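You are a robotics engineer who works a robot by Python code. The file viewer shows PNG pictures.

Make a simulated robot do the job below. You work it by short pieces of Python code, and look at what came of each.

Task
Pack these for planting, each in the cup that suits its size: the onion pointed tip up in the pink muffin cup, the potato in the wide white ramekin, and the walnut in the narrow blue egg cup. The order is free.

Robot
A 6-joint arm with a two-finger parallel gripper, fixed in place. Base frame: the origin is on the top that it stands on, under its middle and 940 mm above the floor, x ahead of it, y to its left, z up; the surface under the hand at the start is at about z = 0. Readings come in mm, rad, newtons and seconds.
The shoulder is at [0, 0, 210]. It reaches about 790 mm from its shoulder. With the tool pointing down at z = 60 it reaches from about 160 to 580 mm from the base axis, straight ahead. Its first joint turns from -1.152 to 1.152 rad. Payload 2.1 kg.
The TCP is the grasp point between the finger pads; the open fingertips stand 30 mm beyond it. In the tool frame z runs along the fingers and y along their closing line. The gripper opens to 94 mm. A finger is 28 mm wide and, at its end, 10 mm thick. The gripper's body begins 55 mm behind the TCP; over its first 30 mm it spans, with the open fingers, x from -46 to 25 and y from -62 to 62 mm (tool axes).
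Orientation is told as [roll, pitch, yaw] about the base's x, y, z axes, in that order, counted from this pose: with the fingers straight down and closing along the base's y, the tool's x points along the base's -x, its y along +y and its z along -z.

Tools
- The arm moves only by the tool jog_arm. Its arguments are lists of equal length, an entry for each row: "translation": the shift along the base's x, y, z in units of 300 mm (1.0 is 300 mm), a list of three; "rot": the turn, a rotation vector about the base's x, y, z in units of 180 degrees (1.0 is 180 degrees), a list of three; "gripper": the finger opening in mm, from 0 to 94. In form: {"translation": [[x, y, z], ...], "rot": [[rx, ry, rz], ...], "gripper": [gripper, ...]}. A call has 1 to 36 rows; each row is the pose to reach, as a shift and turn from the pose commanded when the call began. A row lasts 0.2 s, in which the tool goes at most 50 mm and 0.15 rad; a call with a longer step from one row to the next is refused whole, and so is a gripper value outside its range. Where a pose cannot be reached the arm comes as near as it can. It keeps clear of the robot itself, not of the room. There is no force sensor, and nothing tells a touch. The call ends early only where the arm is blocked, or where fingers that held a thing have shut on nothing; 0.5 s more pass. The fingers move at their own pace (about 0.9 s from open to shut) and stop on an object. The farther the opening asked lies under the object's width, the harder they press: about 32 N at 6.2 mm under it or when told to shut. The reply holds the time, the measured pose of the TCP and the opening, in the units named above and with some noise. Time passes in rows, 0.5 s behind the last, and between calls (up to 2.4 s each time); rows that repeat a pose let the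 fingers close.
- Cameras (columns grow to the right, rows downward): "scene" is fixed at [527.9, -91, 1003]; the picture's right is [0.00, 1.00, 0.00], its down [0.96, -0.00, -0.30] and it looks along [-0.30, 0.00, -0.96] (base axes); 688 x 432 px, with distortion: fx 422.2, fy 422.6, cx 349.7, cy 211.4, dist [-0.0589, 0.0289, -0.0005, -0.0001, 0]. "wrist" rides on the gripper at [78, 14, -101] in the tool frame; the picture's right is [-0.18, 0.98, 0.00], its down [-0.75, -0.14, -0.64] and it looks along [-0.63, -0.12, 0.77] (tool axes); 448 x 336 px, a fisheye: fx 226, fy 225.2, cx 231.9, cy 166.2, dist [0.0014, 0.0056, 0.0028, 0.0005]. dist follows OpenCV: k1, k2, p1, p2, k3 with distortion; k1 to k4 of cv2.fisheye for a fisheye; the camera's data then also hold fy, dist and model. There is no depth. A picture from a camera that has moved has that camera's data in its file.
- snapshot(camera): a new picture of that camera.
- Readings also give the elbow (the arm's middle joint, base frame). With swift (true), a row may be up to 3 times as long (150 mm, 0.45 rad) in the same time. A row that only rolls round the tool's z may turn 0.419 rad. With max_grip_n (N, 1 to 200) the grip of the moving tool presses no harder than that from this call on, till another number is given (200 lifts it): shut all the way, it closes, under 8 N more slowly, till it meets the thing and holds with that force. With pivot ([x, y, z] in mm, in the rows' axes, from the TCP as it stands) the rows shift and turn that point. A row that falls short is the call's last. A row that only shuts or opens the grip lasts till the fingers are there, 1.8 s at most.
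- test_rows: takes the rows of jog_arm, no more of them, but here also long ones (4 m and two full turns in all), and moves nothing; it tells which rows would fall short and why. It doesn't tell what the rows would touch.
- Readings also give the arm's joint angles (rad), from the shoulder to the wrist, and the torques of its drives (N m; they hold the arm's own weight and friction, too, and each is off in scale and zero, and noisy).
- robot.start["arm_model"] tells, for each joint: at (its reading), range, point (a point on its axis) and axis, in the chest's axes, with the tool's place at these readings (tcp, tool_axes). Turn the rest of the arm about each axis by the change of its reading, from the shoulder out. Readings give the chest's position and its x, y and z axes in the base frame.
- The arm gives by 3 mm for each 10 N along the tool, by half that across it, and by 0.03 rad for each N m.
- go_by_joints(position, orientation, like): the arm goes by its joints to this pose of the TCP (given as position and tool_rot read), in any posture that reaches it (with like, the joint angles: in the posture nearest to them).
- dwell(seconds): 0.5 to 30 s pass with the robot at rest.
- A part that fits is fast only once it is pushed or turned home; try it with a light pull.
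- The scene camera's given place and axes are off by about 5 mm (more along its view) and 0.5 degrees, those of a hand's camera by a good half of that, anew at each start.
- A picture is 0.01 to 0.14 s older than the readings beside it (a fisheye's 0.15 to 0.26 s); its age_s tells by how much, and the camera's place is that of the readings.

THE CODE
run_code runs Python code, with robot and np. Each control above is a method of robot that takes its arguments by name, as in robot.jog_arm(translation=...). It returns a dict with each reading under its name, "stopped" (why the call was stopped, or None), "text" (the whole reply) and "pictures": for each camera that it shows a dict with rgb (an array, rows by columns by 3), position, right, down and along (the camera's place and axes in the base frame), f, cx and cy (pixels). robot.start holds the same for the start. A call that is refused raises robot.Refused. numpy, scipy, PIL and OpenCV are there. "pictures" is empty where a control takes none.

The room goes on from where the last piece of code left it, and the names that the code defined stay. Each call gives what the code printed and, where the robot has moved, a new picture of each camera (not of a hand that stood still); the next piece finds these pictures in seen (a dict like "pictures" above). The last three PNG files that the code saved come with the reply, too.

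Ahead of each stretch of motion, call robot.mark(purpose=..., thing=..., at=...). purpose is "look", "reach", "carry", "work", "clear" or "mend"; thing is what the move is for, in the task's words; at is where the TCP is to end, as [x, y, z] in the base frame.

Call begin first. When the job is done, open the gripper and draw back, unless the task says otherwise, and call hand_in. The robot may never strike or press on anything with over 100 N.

Request:
begin()

```text
The code runs in /workdir/runs/start0.
t: 0.0
position: [263.7, 94.0, 268.1]
tool_rot: [-0.001, 0.0, 0.001]
gripper_width: 94.0
joint angles: [-0.346, -0.284, 0.0, 1.511, 0.0, 1.571, 0.347]
joint torques: [-0.74, -4.0, -0.14, -5.92, 0.07, -0.01, 0.0]
elbow: [-65.1, -24.1, 450.7]
chest position: [0.1, 0.3, 209.5]
chest axes: [[1.0, 0.0, 0.0], [0.0, 1.0, 0.0], [0.0, 0.0, 1.0]]
at 0 s; pictures: scene, wrist
```

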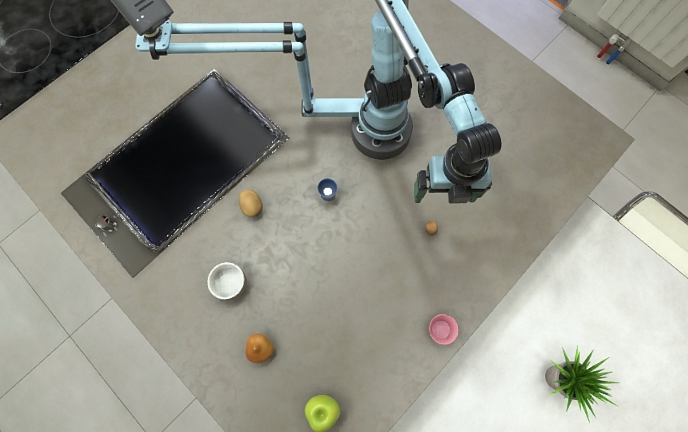

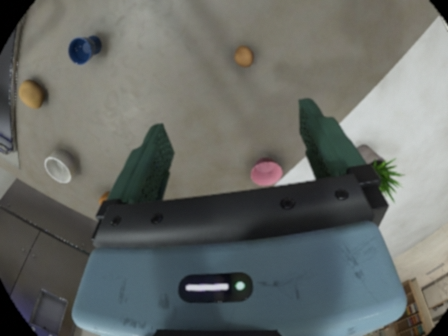

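```python
import cv2
from PIL import Image
S=robot.start
print({k:(v if k not in('pictures',) else None) for k,v in S.items()})
for c,p in S['pictures'].items():
    print(c,{k:v for k,v in p.items() if k!='rgb'})
sc=S['pictures']['scene']['rgb']
def crop(img,cx,cy,h,z):
    im=Image.fromarray(img).crop((cx-h,cy-h,cx+h,cy+h)).resize((2*h*z,2*h*z),Image.BICUBIC)
    return im
pts={'potato':(250,203),'egg':(327,189),'walnut':(432,227),'ram':(226,281),'onion':(259,348),'pink':(443,329)}
W=Image.new('RGB',(1440,960))
for i,(k,(x,y)) in enumerate(pts.items()):
    W.paste(crop(sc,x,y,30,8),((i%3)*480,(i//3)*480))
W.save('a.png')
Image.fromarray(S['pictures']['wrist']['rgb']).resize((1344,1008),Image.BICUBIC).save('b.png')
Image.fromarray(sc).resize((1376,864),Image.BICUBIC).save('c.png')
```

```text
{'stopped': None, 'text': 't: 0.0\nposition: [263.7, 94.0, 268.1]\ntool_rot: [-0.001, 0.0, 0.001]\ngripper_width: 94.0\njoint angles: [-0.346, -0.284, 0.0, 1.511, 0.0, 1.571, 0.347]\njoint torques: [-0.74, -4.0, -0.14, -5.92, 0.07, -0.01, 0.0]\nelbow: [-65.1, -24.1, 450.7]\nchest position: [0.1, 0.3, 209.5]\nchest axes: [[1.0, 0.0, 0.0], [0.0, 1.0, 0.0], [0.0, 0.0, 1.0]]', 't': 0.0, 'position': [263.7, 94.0, 268.1], 'tool_rot': [-0.001, 0.0, 0.001], 'gripper_width': 94.0, 'joint angles': [-0.346, -0.284, 0.0, 1.511, 0.0, 1.571, 0.347], 'joint torques': [-0.74, -4.0, -0.14, -5.92, 0.07, -0.01, 0.0], 'elbow': [-65.1, -24.1, 450.7], 'chest position': [0.1, 0.3, 209.5], 'chest axes': [[1.0, 0.0, 0.0], [0.0, 1.0, 0.0], [0.0, 0.0, 1.0]], 'pictures': None, 'arm_model': {'at': [-0.34645, -0.28379, 0.0, 1.51163, -0.00017, 1.57062, 0.34645], 'range': [[-1.11701, 1.11701], [-0.90757, 1.46608], [0.0, 0.0], [0.48869, 2.9147], [-2.86234, 2.86234], [-2.00713, 2.00713], [-3.00197, 3.00197]], 'point':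 [[0.0, 0.0, -110.0], [0.0, 0.0, 0.0], [-19.7, -7.1, 72.0], [-65.8, -23.8, 240.0], [168.9, 61.0, 254.8], [263.0, 94.9, 254.8], [263.0, 94.9, 193.8]], 'axis': [[0.0, 0.0, -1.0], [0.0, 0.0, 0.0], [0.0, 0.0, 0.0], [0.0, 0.0, 0.0], [0.9406, 0.3395, 0.0], [-0.3395, 0.9406, -0.0001], [0.0001, -0.0001, -1.0]], 'slides': [False, False, False, False, False, False, False], 'tcp': [263.0, 94.9, 58.8], 'tool_axes': [[-1.0, 0.0001, -0.0001], [0.0001, 1.0, -0.0001], [0.0001, -0.0001, -1.0]]}}
scene {'position': array([ 527.9,  -91. , 1003. ]), 'right': array([0.0013, 1.    , 0.    ]), 'down': array([ 0.9554, -0.0012, -0.2953]), 'along': array([-2.953e-01,  4.000e-04, -9.554e-01]), 'f': 422.2, 'cx': 349.7, 'cy': 211.4, 'fy': 422.6, 'dist': array([-0.0589,  0.0289, -0.0005, -0.0001,  0.    ]), 'model': 'radial', 'age_s': 0.052}
wrist {'position': array([185.2, 109.2, 369.7]), 'right': array([0.1839, 0.983 , 0.0022]), 'down': array([ 0.754 , -0.1426,  0.6413]), 'along': array([ 0.6306, -0.1163, -0.7673]), 'f': 226.0, 'cx': 231.9, 'cy': 166.2, 'fy': 225.2, 'dist': array([0.0014, 0.0056, 0.0028, 0.0005]), 'model': 'fisheye', 'age_s': 0.181}
at 0 s; pictures: a.png, b.png, c.png
```

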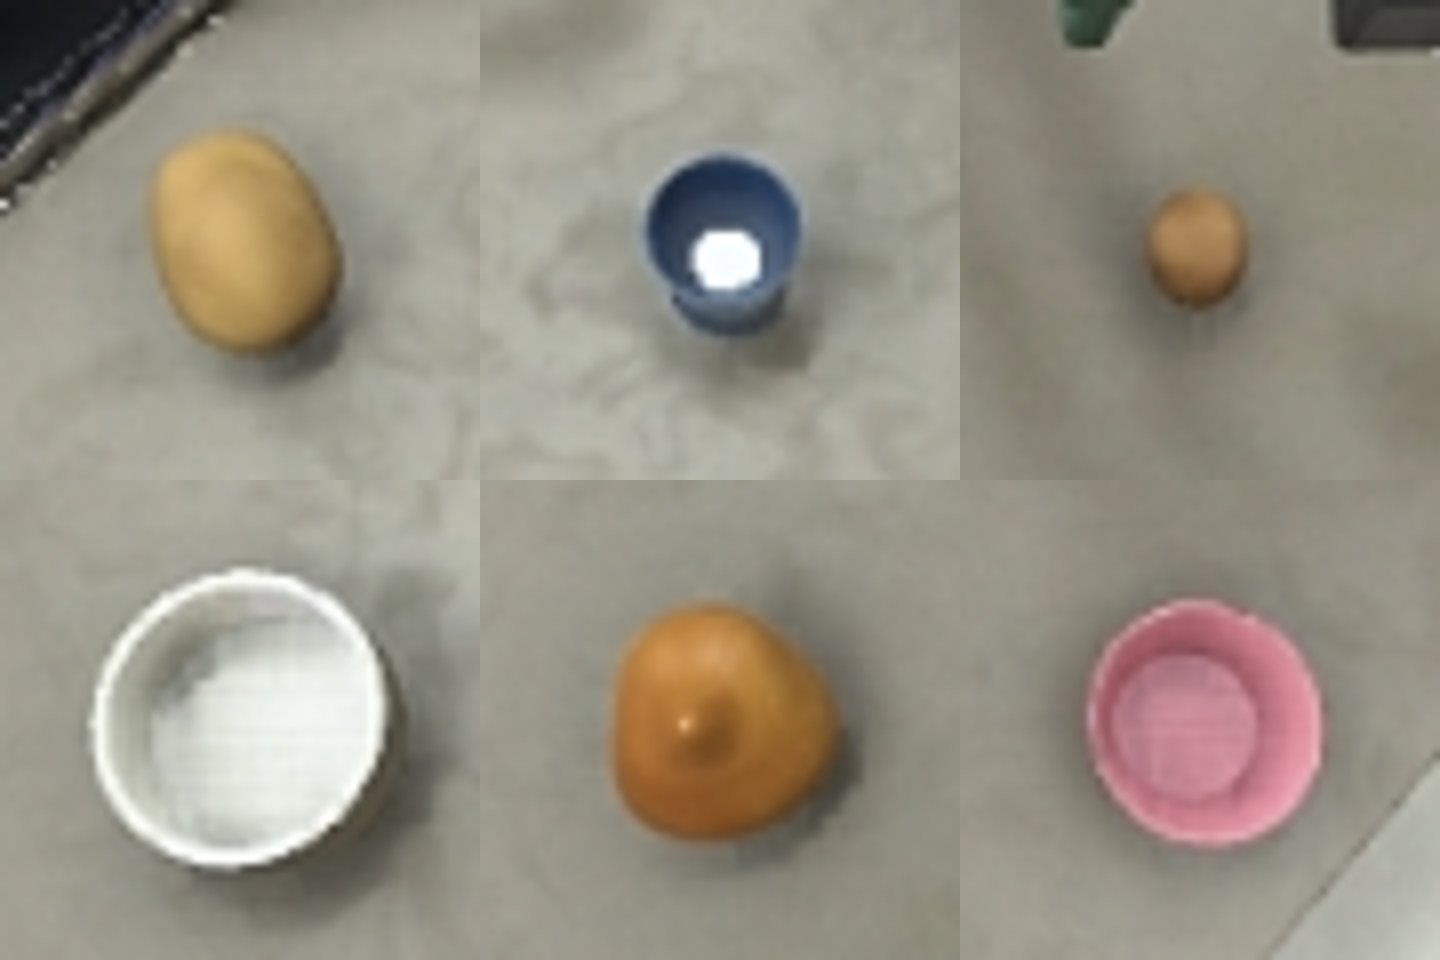

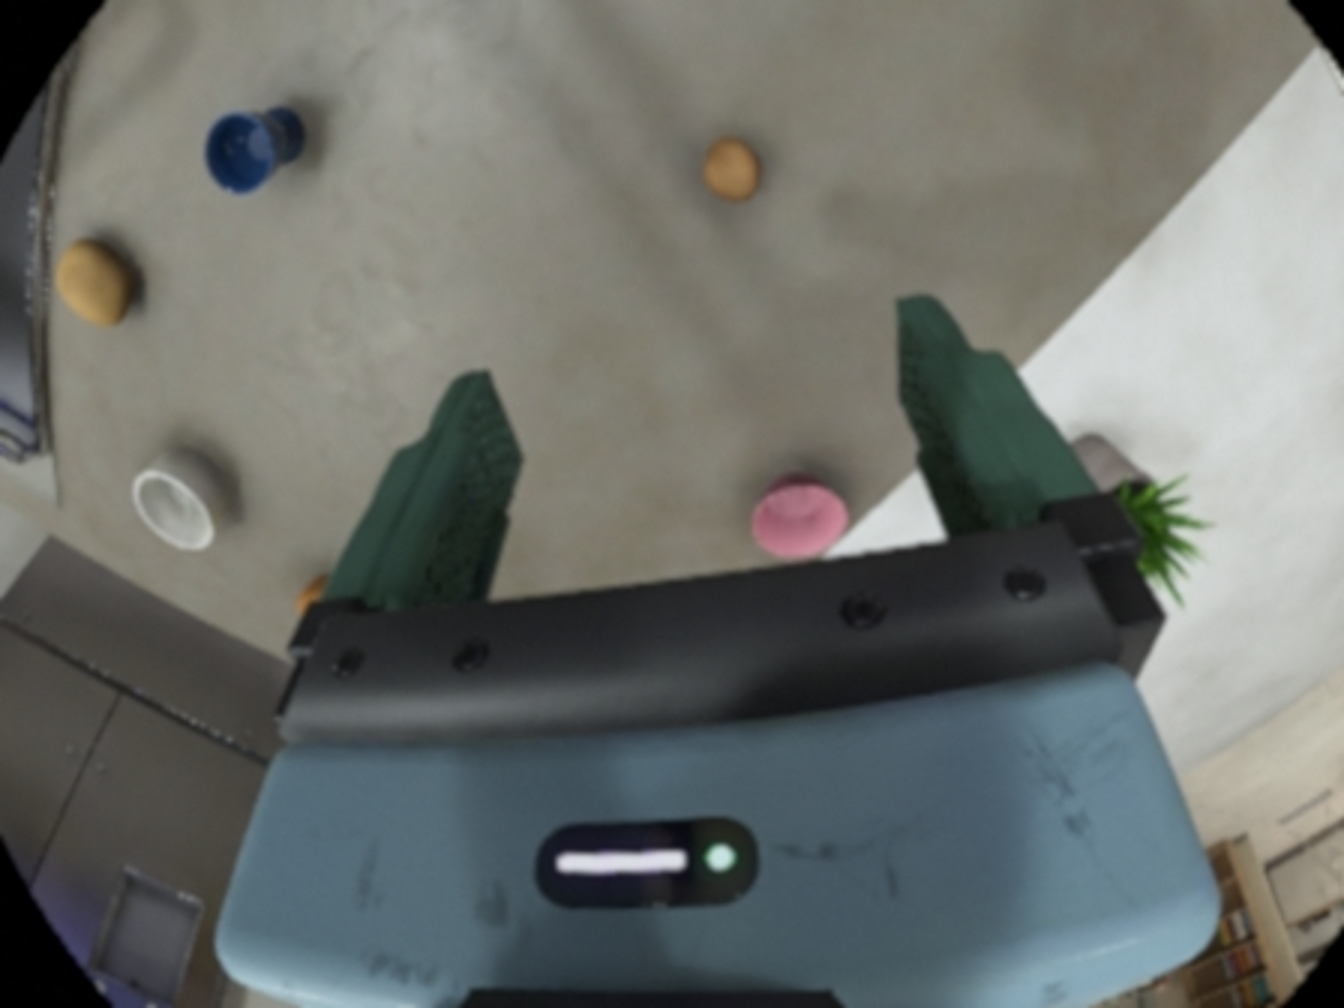

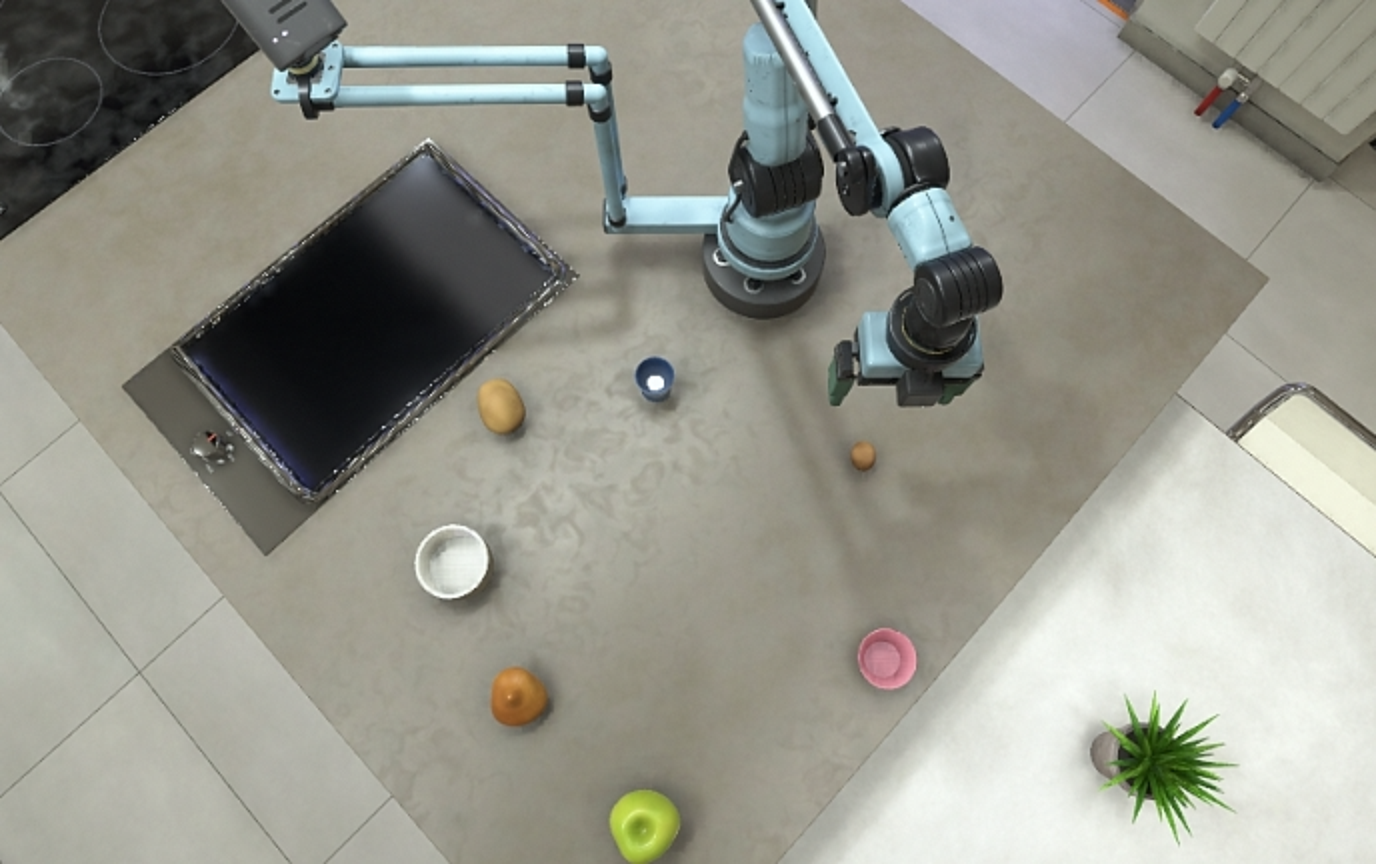

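```python
def K(p): return np.array([[p['f'],0,p['cx']],[0,p['fy'],p['cy']],[0,0,1.]])
def Rm(p): return np.stack([p['right'],p['down'],p['along']],1)
def ray(p,uv):
    uv=np.array(uv,float).reshape(-1,1,2)
    if p['model']=='fisheye': n=cv2.fisheye.undistortPoints(uv,K(p),np.array(p['dist'],float))
    else: n=cv2.undistortPoints(uv,K(p),np.array(p['dist'],float))
    n=n.reshape(-1,2); d=np.c_[n,np.ones(len(n))]@Rm(p).T
    return d/np.linalg.norm(d,axis=1,keepdims=True)
def onz(p,uv,z):
    d=ray(p,uv); o=np.array(p['position'])
    return o+d*((z-o[2])/d[:,2:3])
def proj(p,P):
    P=np.array(P,float).reshape(-1,3); c=((P-p['position'])@Rm(p)).reshape(-1,1,3)
    if p['model']=='fisheye': u,_=cv2.fisheye.projectPoints(c,np.zeros(3),np.zeros(3),K(p),np.array(p['dist'],float))
    else: u,_=cv2.projectPoints(c,np.zeros(3),np.zeros(3),K(p),np.array(p['dist'],float))
    return u.reshape(-1,2)
def tri(obs):
    A=np.zeros((3,3));b=np.zeros(3);L=[]
    for p,uv in obs:
        d=ray(p,uv)[0];M=np.eye(3)-np.outer(d,d);A+=M;b+=M@p['position'];L.append((M,p['position']))
    x=np.linalg.solve(A,b)
    return x.round(1),[round(float(np.linalg.norm(M@(x-o))),1) for M,o in L]
def avg(cam,n=6):
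    ps=[robot.snapshot(camera=cam)['pictures'][cam] for _ in range(n)]
    p=dict(ps[-1]); p['rgb']=np.mean([q['rgb'].astype(float) for q in ps],0).round().astype(np.uint8)
    for k in('position','right','down','along'): p[k]=np.mean([q[k] for q in ps],0)
    return p
s0=avg('scene');w0=avg('wrist')
print(w0['position'],w0['along'])
def cs(k,X,Y):
    i=list(pts).index(k);x,y=pts[k]
    return (x-30+(X-(i%3)*480)/8-.5,y-30+(Y-(i//3)*480)/8-.5)
def cw(X,Y): return (X/3-.5,Y/3-.5)
for k,a,b in[('walnut',(1197,248),(732,170)),('potato',(246,241),(96,282)),('egg',(723,228),(240,152)),('ram',(240,718),(174,508)),('pink',(1206,722),(800,520))]:
    print(k,tri([(s0,cs(k,*a)),(w0,cw(*b))]))
print('onion',onz(s0,cs('onion',722,722),28))
W=Image.new('RGB',(1440,960))
for i,(k,(x,y)) in enumerate(pts.items()):
    W.paste(crop(s0['rgb'],x,y,30,8),((i%3)*480,(i//3)*480))
W.save('a.png')
wp={'potato':(32,94),'egg':(84,50),'walnut':(244,56),'ram':(60,166),'onion':(104,198),'pink':(266,172)}
W=Image.new('RGB',(1440,960))
for i,(k,(x,y)) in enumerate(wp.items()):
    W.paste(crop(w0['rgb'],x,y,30,8),((i%3)*480,(i//3)*480))
W.save('b.png')
```

```text
[185.2 109.2 369.7] [ 0.6306 -0.1163 -0.7673]
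walnut (array([262.6, 111.2,   7.3]), [2.9, 2.9])
potato (array([ 198.6, -337.9,    5.3]), [2.3, 2.3])
egg (array([ 168.3, -145. ,   31.1]), [3.6, 3.6])
ram (array([ 394.2, -378. ,   24.9]), [2.1, 2.1])
pink (array([502. , 121.6,  21.3]), [1.4, 1.4])
onion [[ 542.20620027 -292.45627084   28.        ]]
at 0 s; pictures: a.png, b.png
```

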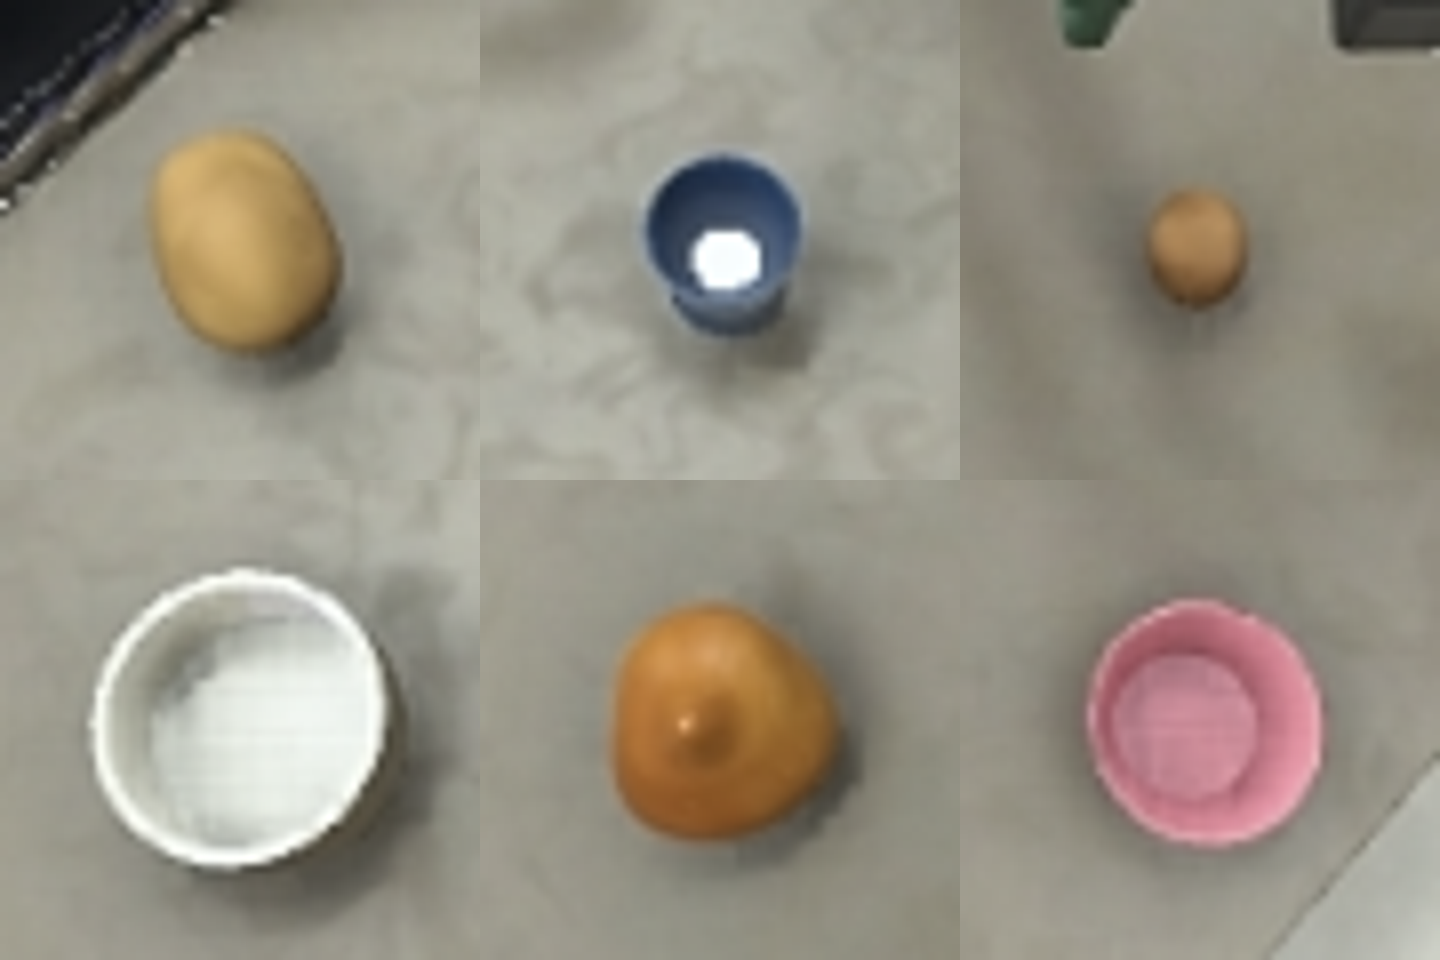

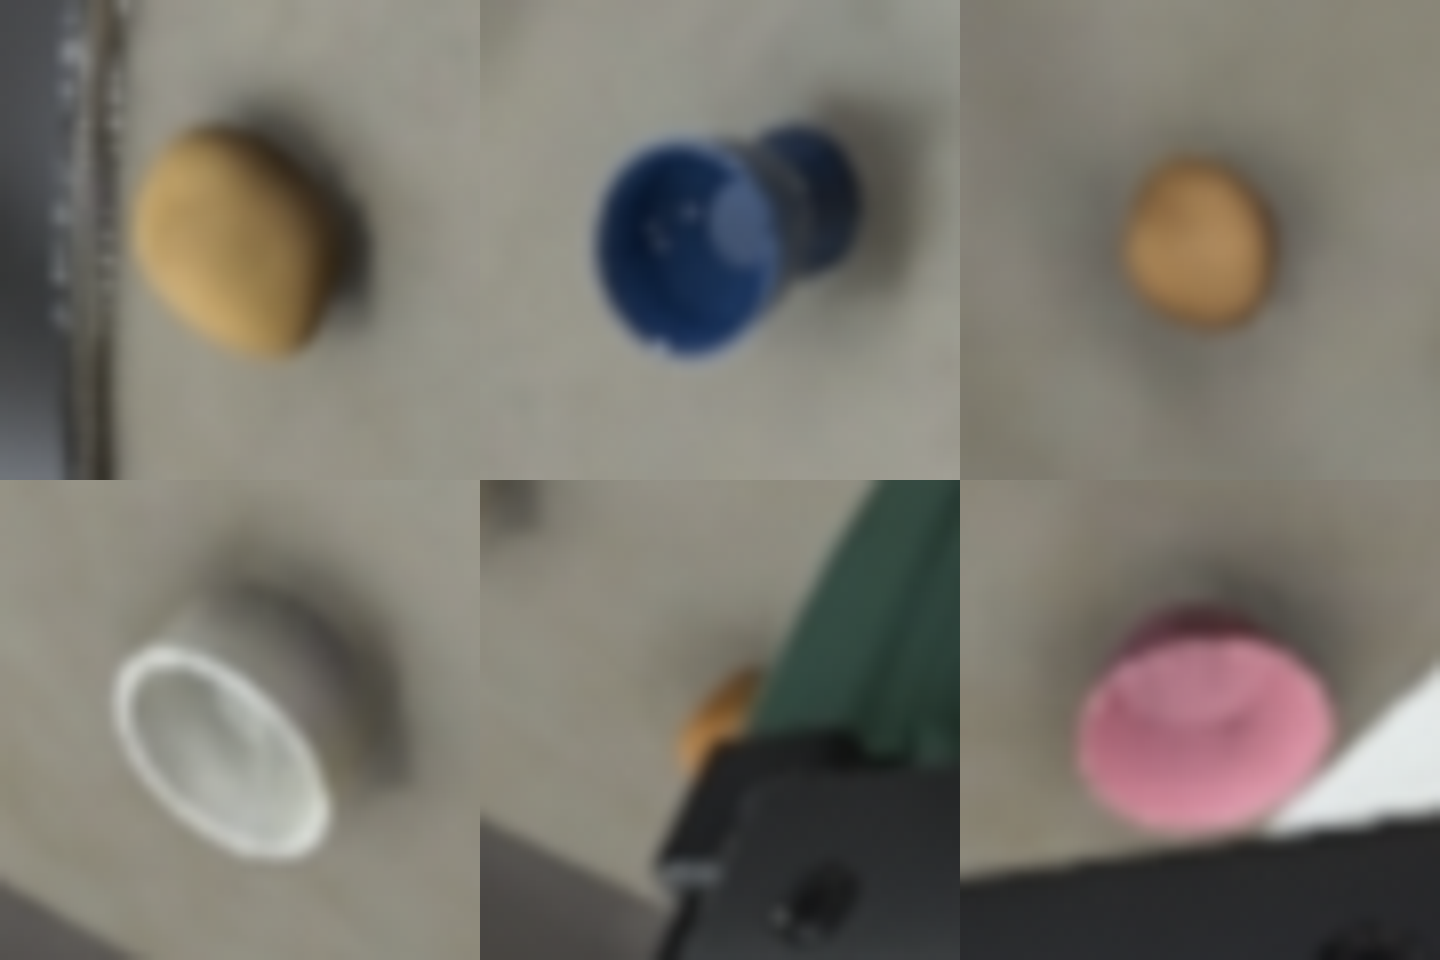

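```python
from scipy.spatial.transform import Rotation as Rot, Slerp
from scipy.interpolate import PchipInterpolator
cmd={'p':np.array([263.0,94.9,268.8]),'R':Rot.identity(),'g':94.}
def plan(wps,vmax=42.,wmax=0.125,hold=0,start=None,minrows=2):
    # wps: list of (pos,Rot,grip); smooth path with eased ends
    st=start or cmd
    P=np.array([st['p']]+[w[0] for w in wps],float)
    RV=np.array([np.zeros(3)]+[(w[1]*st['R'].inv()).as_rotvec() for w in wps])
    G=np.array([st['g']]+[w[2] for w in wps],float)
    d=np.maximum(np.maximum(np.linalg.norm(np.diff(P,axis=0),axis=1)/vmax,np.linalg.norm(np.diff(RV,axis=0),axis=1)/wmax),1e-3)
    s=np.r_[0,np.cumsum(d)]
    f=PchipInterpolator(s,np.c_[P,RV,G])
    ss=np.linspace(0,s[-1],600);X=f(ss)
    dd=np.maximum(np.maximum(np.linalg.norm(np.diff(X[:,:3],axis=0),axis=1)/vmax,np.linalg.norm(np.diff(X[:,3:6],axis=0),axis=1)/wmax),1e-9)
    L=np.r_[0,np.cumsum(dd)]
    n=minrows
    while True:
        v=np.array([min(1,(i+1)/2.2,(n-i)/3.) for i in range(n)])
        if v.sum()>=L[-1]: break
        n+=1
    u=np.cumsum(v)/v.sum()*L[-1]
    X=f(np.interp(u,L,ss)); X=np.vstack([X]+[X[-1:]]*hold)
    return dict(translation=((X[:,:3]-st['p'])/300).tolist(),rot=(X[:,3:6]/np.pi).tolist(),gripper=np.clip(X[:,6],0,94).tolist())
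def go(wps,vmax=42.,hold=0,**kw):
    rows=plan(wps,vmax=vmax,hold=hold)
    r=robot.jog_arm(**rows,**kw)
    cmd.update(p=np.array(wps[-1][0],float),R=wps[-1][1],g=wps[-1][2])
    print(len(rows['gripper']),'rows; stopped:',r['stopped']);print(r['text'])
    return r
def grip(g,**kw):
    r=robot.jog_arm(translation=[[0,0,0]],rot=[[0,0,0]],gripper=[g],**kw);cmd['g']=g
    print('stopped:',r['stopped']);print(r['text']);return r
def yaw(d): return Rot.from_euler('z',d,degrees=True)
robot.mark(purpose='reach',thing='walnut',at=[263,111,40])
r=go([([263,110,95],yaw(0),56)])
w1=avg('wrist');s1=avg('scene')
print(w1['position'])
Image.fromarray(w1['rgb']).resize((1344,1008),Image.BICUBIC).save('b.png')
```

```text
6 rows; stopped: None
t: 1.6
position: [263.1, 109.2, 94.8]
tool_rot: [-0.004, 0.0, 0.001]
gripper_width: 56.4
joint angles: [-0.396, 0.002, 0.0, 2.316, -0.002, 1.571, 0.398]
joint torques: [-1.02, -5.53, -0.07, -5.01, 0.1, -0.06, 0.04]
elbow: [1.2, -1.0, 460.0]
joints allow a turn about the tool's z of: [2.618, -3.316]
chest position: [0.1, 0.3, 209.5]
chest axes: [[1.0, 0.0, 0.0], [0.0, 1.0, 0.0], [0.0, 0.0, 1.0]]
[184.4 123.7 197.1]
at 2 s; pictures: scene, wrist, b.png
```

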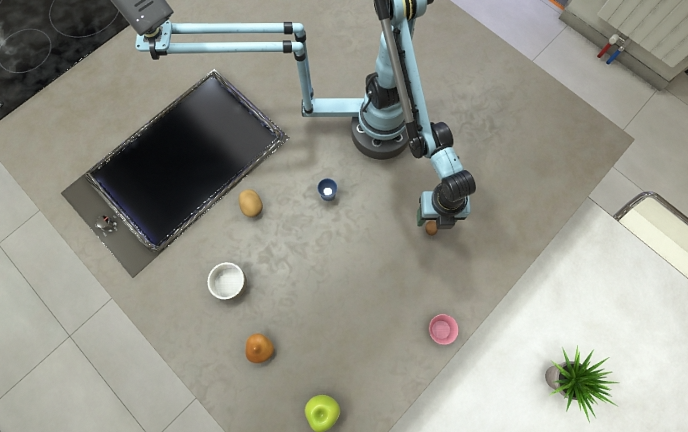

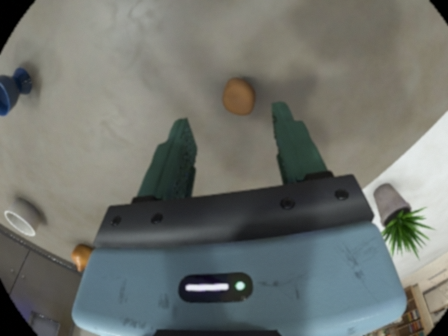

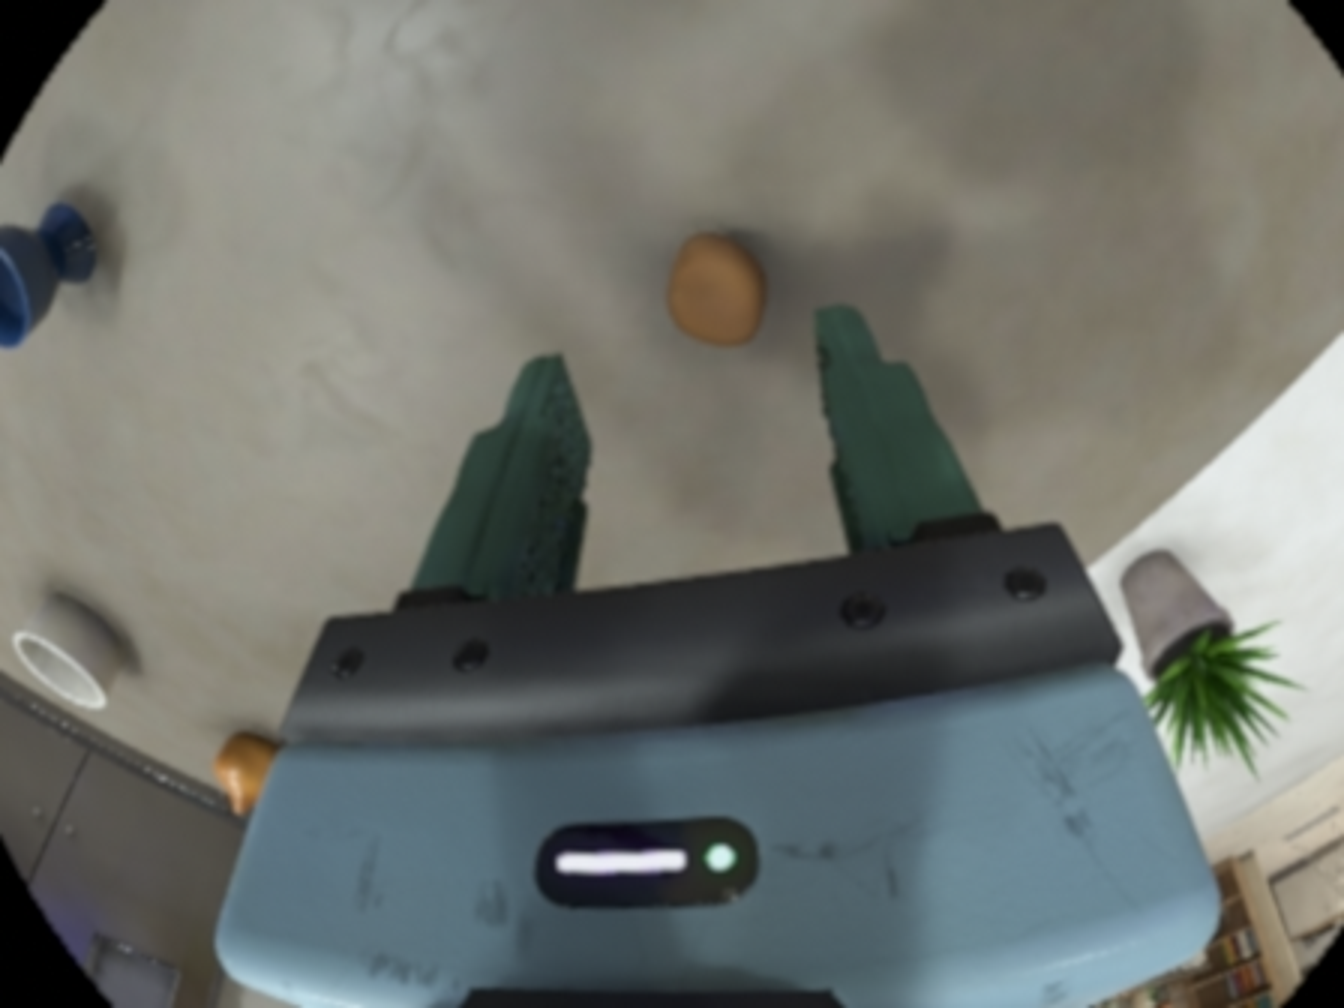

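```python
from scipy.ndimage import map_coordinates, gaussian_filter
from scipy.optimize import least_squares
from PIL import ImageDraw
def chroma(img,kind):
    a=img.astype(float)+8;R,G,B=a[...,0],a[...,1],a[...,2]
    return {'or':(R-B)/(R+G+B),'bl':(B-R)/(R+G+B),'pk':(R-G)/(R+G+B),'wh':(R+G+B)/765}[kind]
def contour(p,c,rmin,rmax,kind,n=36):
    F=gaussian_filter(chroma(p['rgb'],kind),0.5);out=[]
    rr=np.arange(rmin,rmax,0.1)
    for a in np.linspace(0,2*np.pi,n,endpoint=False):
        x=c[0]+rr*np.cos(a);y=c[1]+rr*np.sin(a)
        v=map_coordinates(F,[y,x],order=3,mode='nearest');i=np.argmin(np.gradient(v))
        out.append((x[i],y[i]))
    return np.array(out)
def view(p,c,h,z,dots=[],lines=[]):
    c=(int(c[0]),int(c[1]));im=crop(p['rgb'],c[0],c[1],h,z);d=ImageDraw.Draw(im)
    T=lambda q:((q[0]-c[0]+h+.5)*z,(q[1]-c[1]+h+.5)*z)
    for L in lines: d.line([T(q) for q in L],fill=(0,255,0))
    for q in dots:
        x,y=T(q);d.ellipse([x-2,y-2,x+2,y+2],fill=(255,0,0))
    return im
def sheet(ims,name,cols=3):
    w=max(i.size[0] for i in ims);W=Image.new('RGB',(w*min(cols,len(ims)),w*((len(ims)+cols-1)//cols)))
    for i,m in enumerate(ims): W.paste(m,((i%cols)*w,(i//cols)*w))
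    W.save(name)
cW=[contour(s0,(431,227.5),3,11,'or'),contour(w0,(243.5,56),4,15,'or'),contour(w1,(238.5,96),8,25,'or')]
def cen(c):
    m=cv2.moments(c.astype(np.float32));return np.array([m['m10']/m['m00'],m['m01']/m['m00']])
print(tri([(w0,cen(cW[1])),(w1,cen(cW[2]))]))
for p,c in zip((s0,w0,w1),cW):
    Q=onz(p,c,15);print(onz(p,cen(c),15).round(1),cv2.fitEllipse(Q[:,:2].astype(np.float32)))
sheet([view(p,cen(c),30,8,c) for p,c in zip((s0,w0,w1),cW)]+[view(w1,(25,90),30,8),view(w1,(25,217),30,8),view(w1,(82,257),30,8)],'a.png')
def toolR(r): return Rot.from_euler('xyz',r['tool_rot'])
def fingers(r):
    g=r['gripper_width']/2;L=[]
    for s in(-1,1):
        L.append(np.array(r['position'])+toolR(r).apply([[-14,s*g,-30],[14,s*g,-30],[14,s*(g+10),-30],[-14,s*(g+10),-30],[-14,s*g,-30],[-14,s*g,0],[14,s*g,0],[14,s*g,-30]]))
    return L
view(w1,(230,140),100,6,lines=[proj(w1,L) for L in fingers(r)]).save('b.png')
```

```text
(array([265.4, 114.1,  -0.9]), [0.1, 0.1])
[[263.5 107.1  15. ]] ((263.43377685546875, 107.06363677978516), (31.023876190185547, 36.734046936035156), 79.23902893066406)
[[262.  113.9  15. ]] ((262.23468017578125, 113.90666961669922), (29.22516441345215, 34.96891403198242), 93.73639678955078)
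[[258.9 114.8  15. ]] ((259.5827331542969, 114.71871185302734), (27.934894561767578, 35.58744812011719), 90.44149780273438)
at 2 s; pictures: a.png, b.png
```

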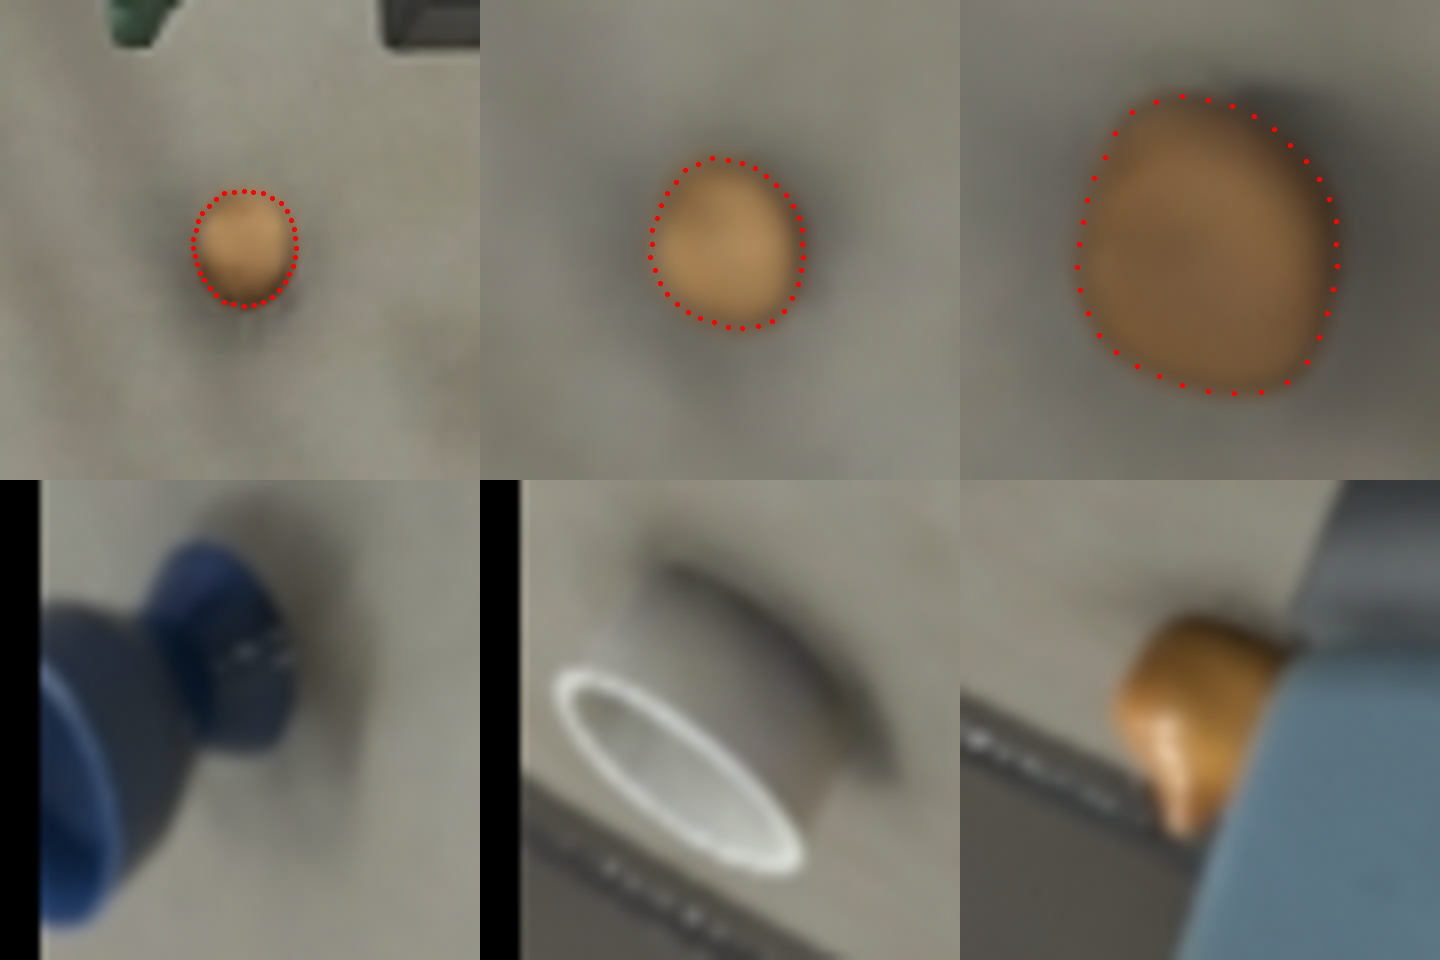

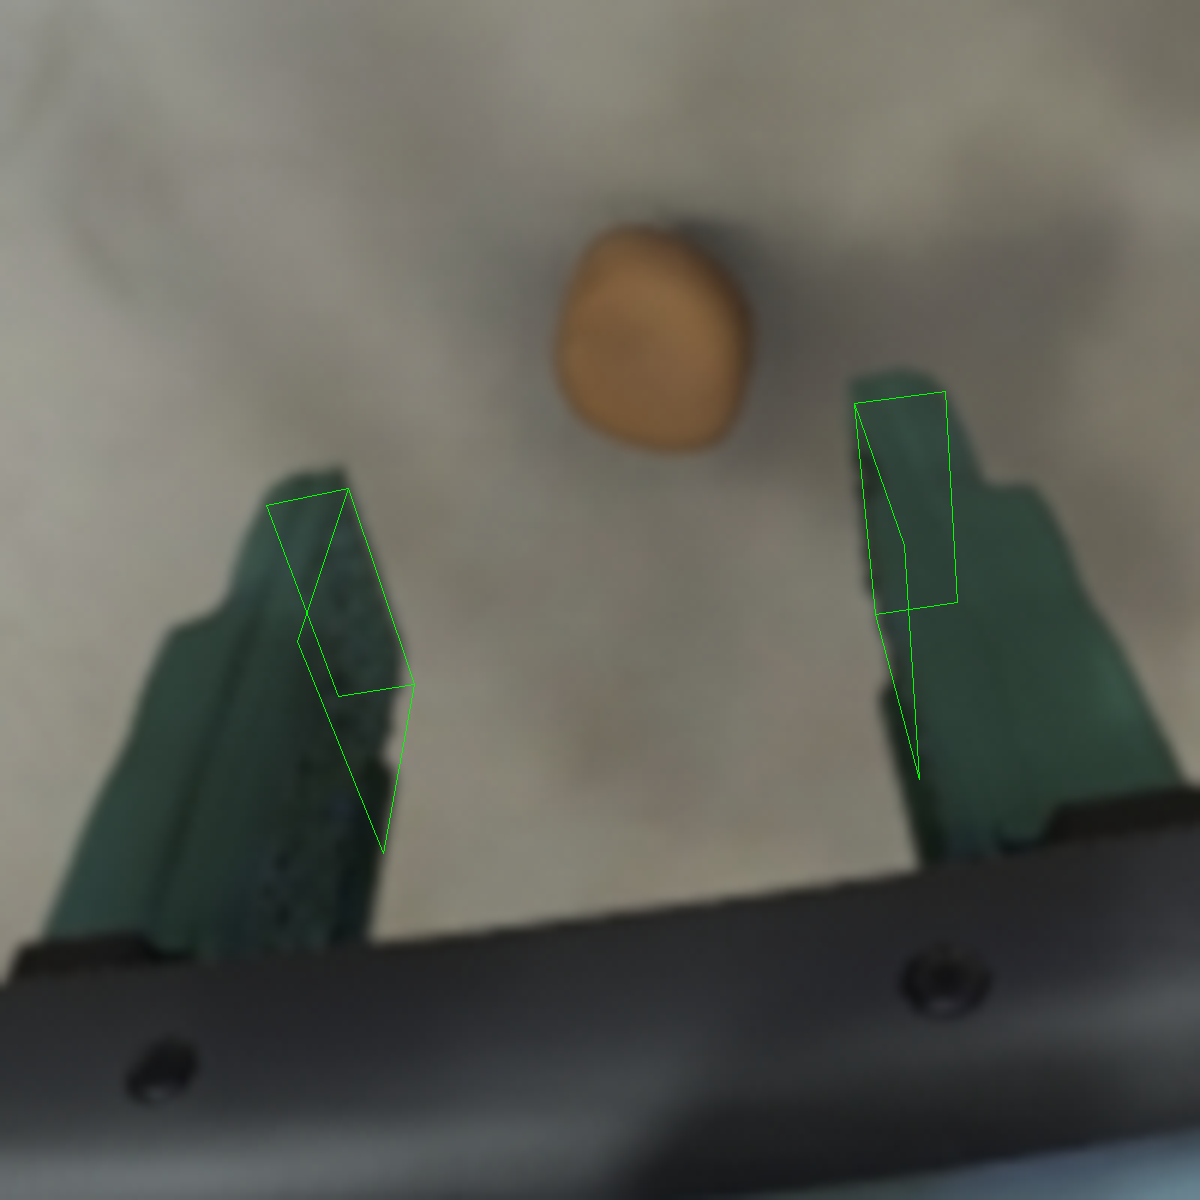

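```python
def Z(c,h,z,L,off=(0,0)): return np.array([(c[0]-h+(X-off[0])/z-.5,c[1]-h+(Y-off[1])/z-.5) for X,Y in L])
def corr(p,e):
    q=dict(p);R0=Rm(p);R=R0@Rot.from_rotvec(np.array(e[3:])/1000).as_matrix()
    q['position']=p['position']+R0@np.array(e[:3]);q['right'],q['down'],q['along']=R.T;return q
TH=np.linspace(0,2*np.pi,73)
def circ(x,y,z,r): return np.c_[x+r*np.cos(TH),y+r*np.sin(TH),z+0*TH]
def dpoly(U,Q):
    A=U[:-1];B=U[1:]-A;D=Q[:,None]-A
    t=np.clip((D*B).sum(2)/(B*B).sum(1),0,1);E=D-t[...,None]*B;d=np.linalg.norm(E,axis=2);i=d.argmin(1);j=np.arange(len(Q))
    return d[j,i]*np.sign(B[i,0]*E[j,i,1]-B[i,1]*E[j,i,0])
par=dict(es=np.zeros(6),ew=np.zeros(6),wal=[263,113,14],pot=[203,-330,22],egg=[172,-142,48,23,17],ram=[396,-370,42,42,38],pink=[502,122,30,33,21],tip=[540,-290,65])
OB=[] # (view, kind, fn(par)->3d, uv, sigma)
def pt(v,f,uv,s=.7): OB.append((v,'p',f,np.array(uv,float).reshape(-1,2),s))
def ci(v,f,uv,s=1.): OB.append((v,'c',f,np.array(uv,float),s))
rim=lambda k:(lambda P:circ(P[k][0],P[k][1],P[k][2],P[k][3]))
foot=lambda k,z=0:(lambda P:circ(P[k][0],P[k][1],z,P[k][4]))
V=dict(s0=s0,w0=w0,w1=w1)
for v,c in zip(('s0','w0','w1'),cW): pt(v,lambda P:P['wal'],cen(c))
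F1=fingers(r);F0=fingers(S)
pt('w1',lambda P:[F1[0][0],F1[0][1],F1[1][0]],[(187,117),(197,148.7),(271.2,102.8)],1.)
pt('w0',lambda P:[F0[0][0],F0[0][1],F0[1][0]],[(162.2,123.2),(173.8,152.8),(298.2,99.2)],1.)
cP=[contour(s0,(250,203),6,18,'or'),contour(w0,(31,94),6,19,'or')]
pt('s0',lambda P:P['pot'],cen(cP[0]));pt('w0',lambda P:P['pot'],cen(cP[1]))
ci('s0',rim('egg'),Z(pts['egg'],30,8,[(643,230),(722,151),(803,228),(722,303),(666,175),(780,175)],(480,0)))
ci('s0',foot('egg'),Z(pts['egg'],30,8,[(728,337),(690,323),(768,320)],(480,0)))
ci('w0',rim('egg'),Z(wp['egg'],30,8,[(592,245),(685,137),(785,250),(692,362),(620,168),(620,325)],(480,0)))
ci('w0',foot('egg'),Z(wp['egg'],30,8,[(800,124),(845,150),(860,205),(840,262)],(480,0)))
ci('w1',foot('egg'),Z((25,90),30,8,[(205,540),(262,580),(296,660),(280,735)],(0,480)))
ci('w1',rim('egg'),Z((25,90),30,8,[(45,660),(95,750),(120,850),(65,930)],(0,480)))
ci('s0',rim('ram'),Z(pts['ram'],30,8,[(92,725),(245,568),(388,710),(230,869),(140,610),(345,610),(340,820),(130,828)],(0,480)))
ci('w0',rim('ram'),Z(wp['ram'],30,8,[(113,700),(160,646),(265,700),(329,810),(280,858),(170,805)],(0,480)))
ci('w1',rim('ram'),Z((25,217),30,8,[(553,695),(580,668),(700,730),(803,855),(775,875),(650,810)],(480,480)))
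ci('w1',foot('ram'),Z((25,217),30,8,[(670,568),(770,625),(840,700)],(480,480)),2)
ci('s0',rim('pink'),Z(pts['pink'],30,8,[(1088,715),(1200,598),(1323,725),(1210,846),(1122,632),(1290,638),(1290,812),(1122,808)],(960,480)))
ci('s0',foot('pink',2),Z(pts['pink'],30,8,[(1112,725),(1185,652),(1258,727),(1187,802)],(960,480)))
ci('w0',rim('pink'),Z(wp['pink'],30,8,[(1079,745),(1210,634),(1334,722),(1200,833),(1120,665),(1295,795)],(960,480)))
PRI=[lambda P:[(P['wal'][2]-14)/2,(P['pot'][2]-22)/4]]
def cam(v,P=None):
    P=P or par;p=V[v] if isinstance(v,str) else v
    q=corr(p,P['es'] if p['model']=='radial' else P['ew'])
    if isinstance(v,str) and 'e_'+v in P: q=corr(q,P['e_'+v])
    return q
def solve(verbose=True):
    for v in V:
        if v[0]=='w': par.setdefault('e_'+v,np.zeros(6))
    ks=list(par);n=np.cumsum([0]+[len(par[k]) for k in ks])
    un=lambda x:{k:x[n[i]:n[i+1]] for i,k in enumerate(ks)}
    def res(x,sep=False):
        P=un(x);C={v:cam(v,P) for v in V};o=[]
        for v,kind,f,uv,s in OB:
            U=proj(C[v],f(P)) if kind!='e' else proj(C[v],f(P,C[v]))
            o.append(((U-uv).ravel() if kind=='p' else dpoly(U,uv))/s)
        if sep: return o
        o+=[P['es']/[4,4,7,7,7,7],P['ew']/[2.5,2.5,3,5,5,5]]+[P[k]/[.5,.5,.5,2,2,2] for k in ks if k[:2]=='e_']+[np.array(f(P)) for f in PRI]
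        return np.concatenate(o)
    R=least_squares(res,np.concatenate([np.array(par[k],float) for k in ks]),loss='soft_l1',f_scale=2)
    par.update(un(R.x));sd=un(np.sqrt(np.diag(np.linalg.pinv(R.jac.T@R.jac))))
    for k in ks:
        if k[:2]!='e_': print(k,par[k].round(1),'+-',sd[k].round(1))
    if verbose: print([(o[0],round(float(np.sqrt((e**2).mean())*o[4]),1)) for o,e in zip(OB,res(R.x,True))])
pt('s0',lambda P:P['tip'],Z(pts['onion'],30,8,[(686,728)],(480,480)),1)
pt('w1',lambda P:P['tip'],Z((82,257),30,8,[(1183,838)],(960,480)),1)
np.set_printoptions(suppress=True,linewidth=160)
solve()
```

```text
es [ 1.7  0.5  5.7 -1.3  5.8  1.3] +- [3.7 3.5 5.3 3.6 3.7 4.7]
ew [ 0.1  4.2 -3.1  2.2  0.5 -2.1] +- [0.8 0.8 1.2 4.  3.9 3.8]
wal [263.3 114.3  12.2] +- [1.1 0.8 2. ]
pot [ 202.2 -327.    18.9] +- [2.3 3.3 2.9]
egg [ 172.9 -137.5   43.7   24.7   19.2] +- [1.3 1.9 1.6 0.5 1.1]
ram [ 394.1 -366.6   39.5   42.6   37.1] +- [2.3 3.1 2.4 0.7 5.8]
pink [502.7 124.   28.2  33.5  21. ] +- [2.4 1.7 3.3 0.7 1.1]
tip [ 543.  -287.5   58.8] +- [3.1 3.3 3.4]
[('s0', 0.4), ('w0', 0.3), ('w1', 0.3), ('w1', 1.1), ('w0', 0.9), ('s0', 0.3), ('w0', 0.2), ('s0', 0.4), ('s0', 0.4), ('w0', 0.4), ('w0', 0.5), ('w1', 0.8), ('w1', 0.3), ('s0', 0.2), ('w0', 0.3), ('w1', 0.2), ('w1', 0.2), ('s0', 0.2), ('s0', 0.2), ('w0', 0.3), ('s0', 0.2), ('w1', 0.2)]
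at 2 s; pictures: none, as the robot has not moved
```

```python
robot.mark(purpose='reach',thing='walnut',at=[263.3,114.5,38])
r=go([([263.3,114.5,65],yaw(0),50),([263.3,114.5,38],yaw(0),46)],vmax=30)
r=grip(0,max_grip_n=15)
w2=avg('wrist');r2=r
view(w2,(230,140),100,6,lines=[proj(cam(w2),L) for L in fingers(r)]).save('b.png')
```

```text
4 rows; stopped: None
t: 2.9
position: [262.3, 115.5, 37.6]
tool_rot: [-0.004, 0.0, 0.001]
gripper_width: 47.5
joint angles: [-0.414, 0.26, 0.0, 2.63, -0.003, 1.571, 0.414]
joint torques: [-0.34, -6.24, -0.09, -3.46, 0.11, -0.04, -0.04]
elbow: [59.3, 28.8, 452.7]
joints allow a turn about the tool's z of: [2.443, -3.316]
chest position: [0.1, 0.3, 209.5]
chest axes: [[1.0, 0.0, 0.0], [0.0, 1.0, 0.0], [0.0, 0.0, 1.0]]
stopped: None
t: 5.7
position: [262.3, 115.5, 37.6]
tool_rot: [-0.004, 0.0, 0.001]
gripper_width: 0.0
joint angles: [-0.412, 0.26, 0.0, 2.63, -0.002, 1.571, 0.414]
joint torques: [-0.78, -5.96, -0.12, -3.4, 0.05, 0.0, 0.01]
elbow: [59.3, 28.8, 452.7]
joints allow a turn about the tool's z of: [2.443, -3.316]
chest position: [0.1, 0.3, 209.5]
chest axes: [[1.0, 0.0, 0.0], [0.0, 1.0, 0.0], [0.0, 0.0, 1.0]]
at 6 s; pictures: scene, wrist, b.png
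```

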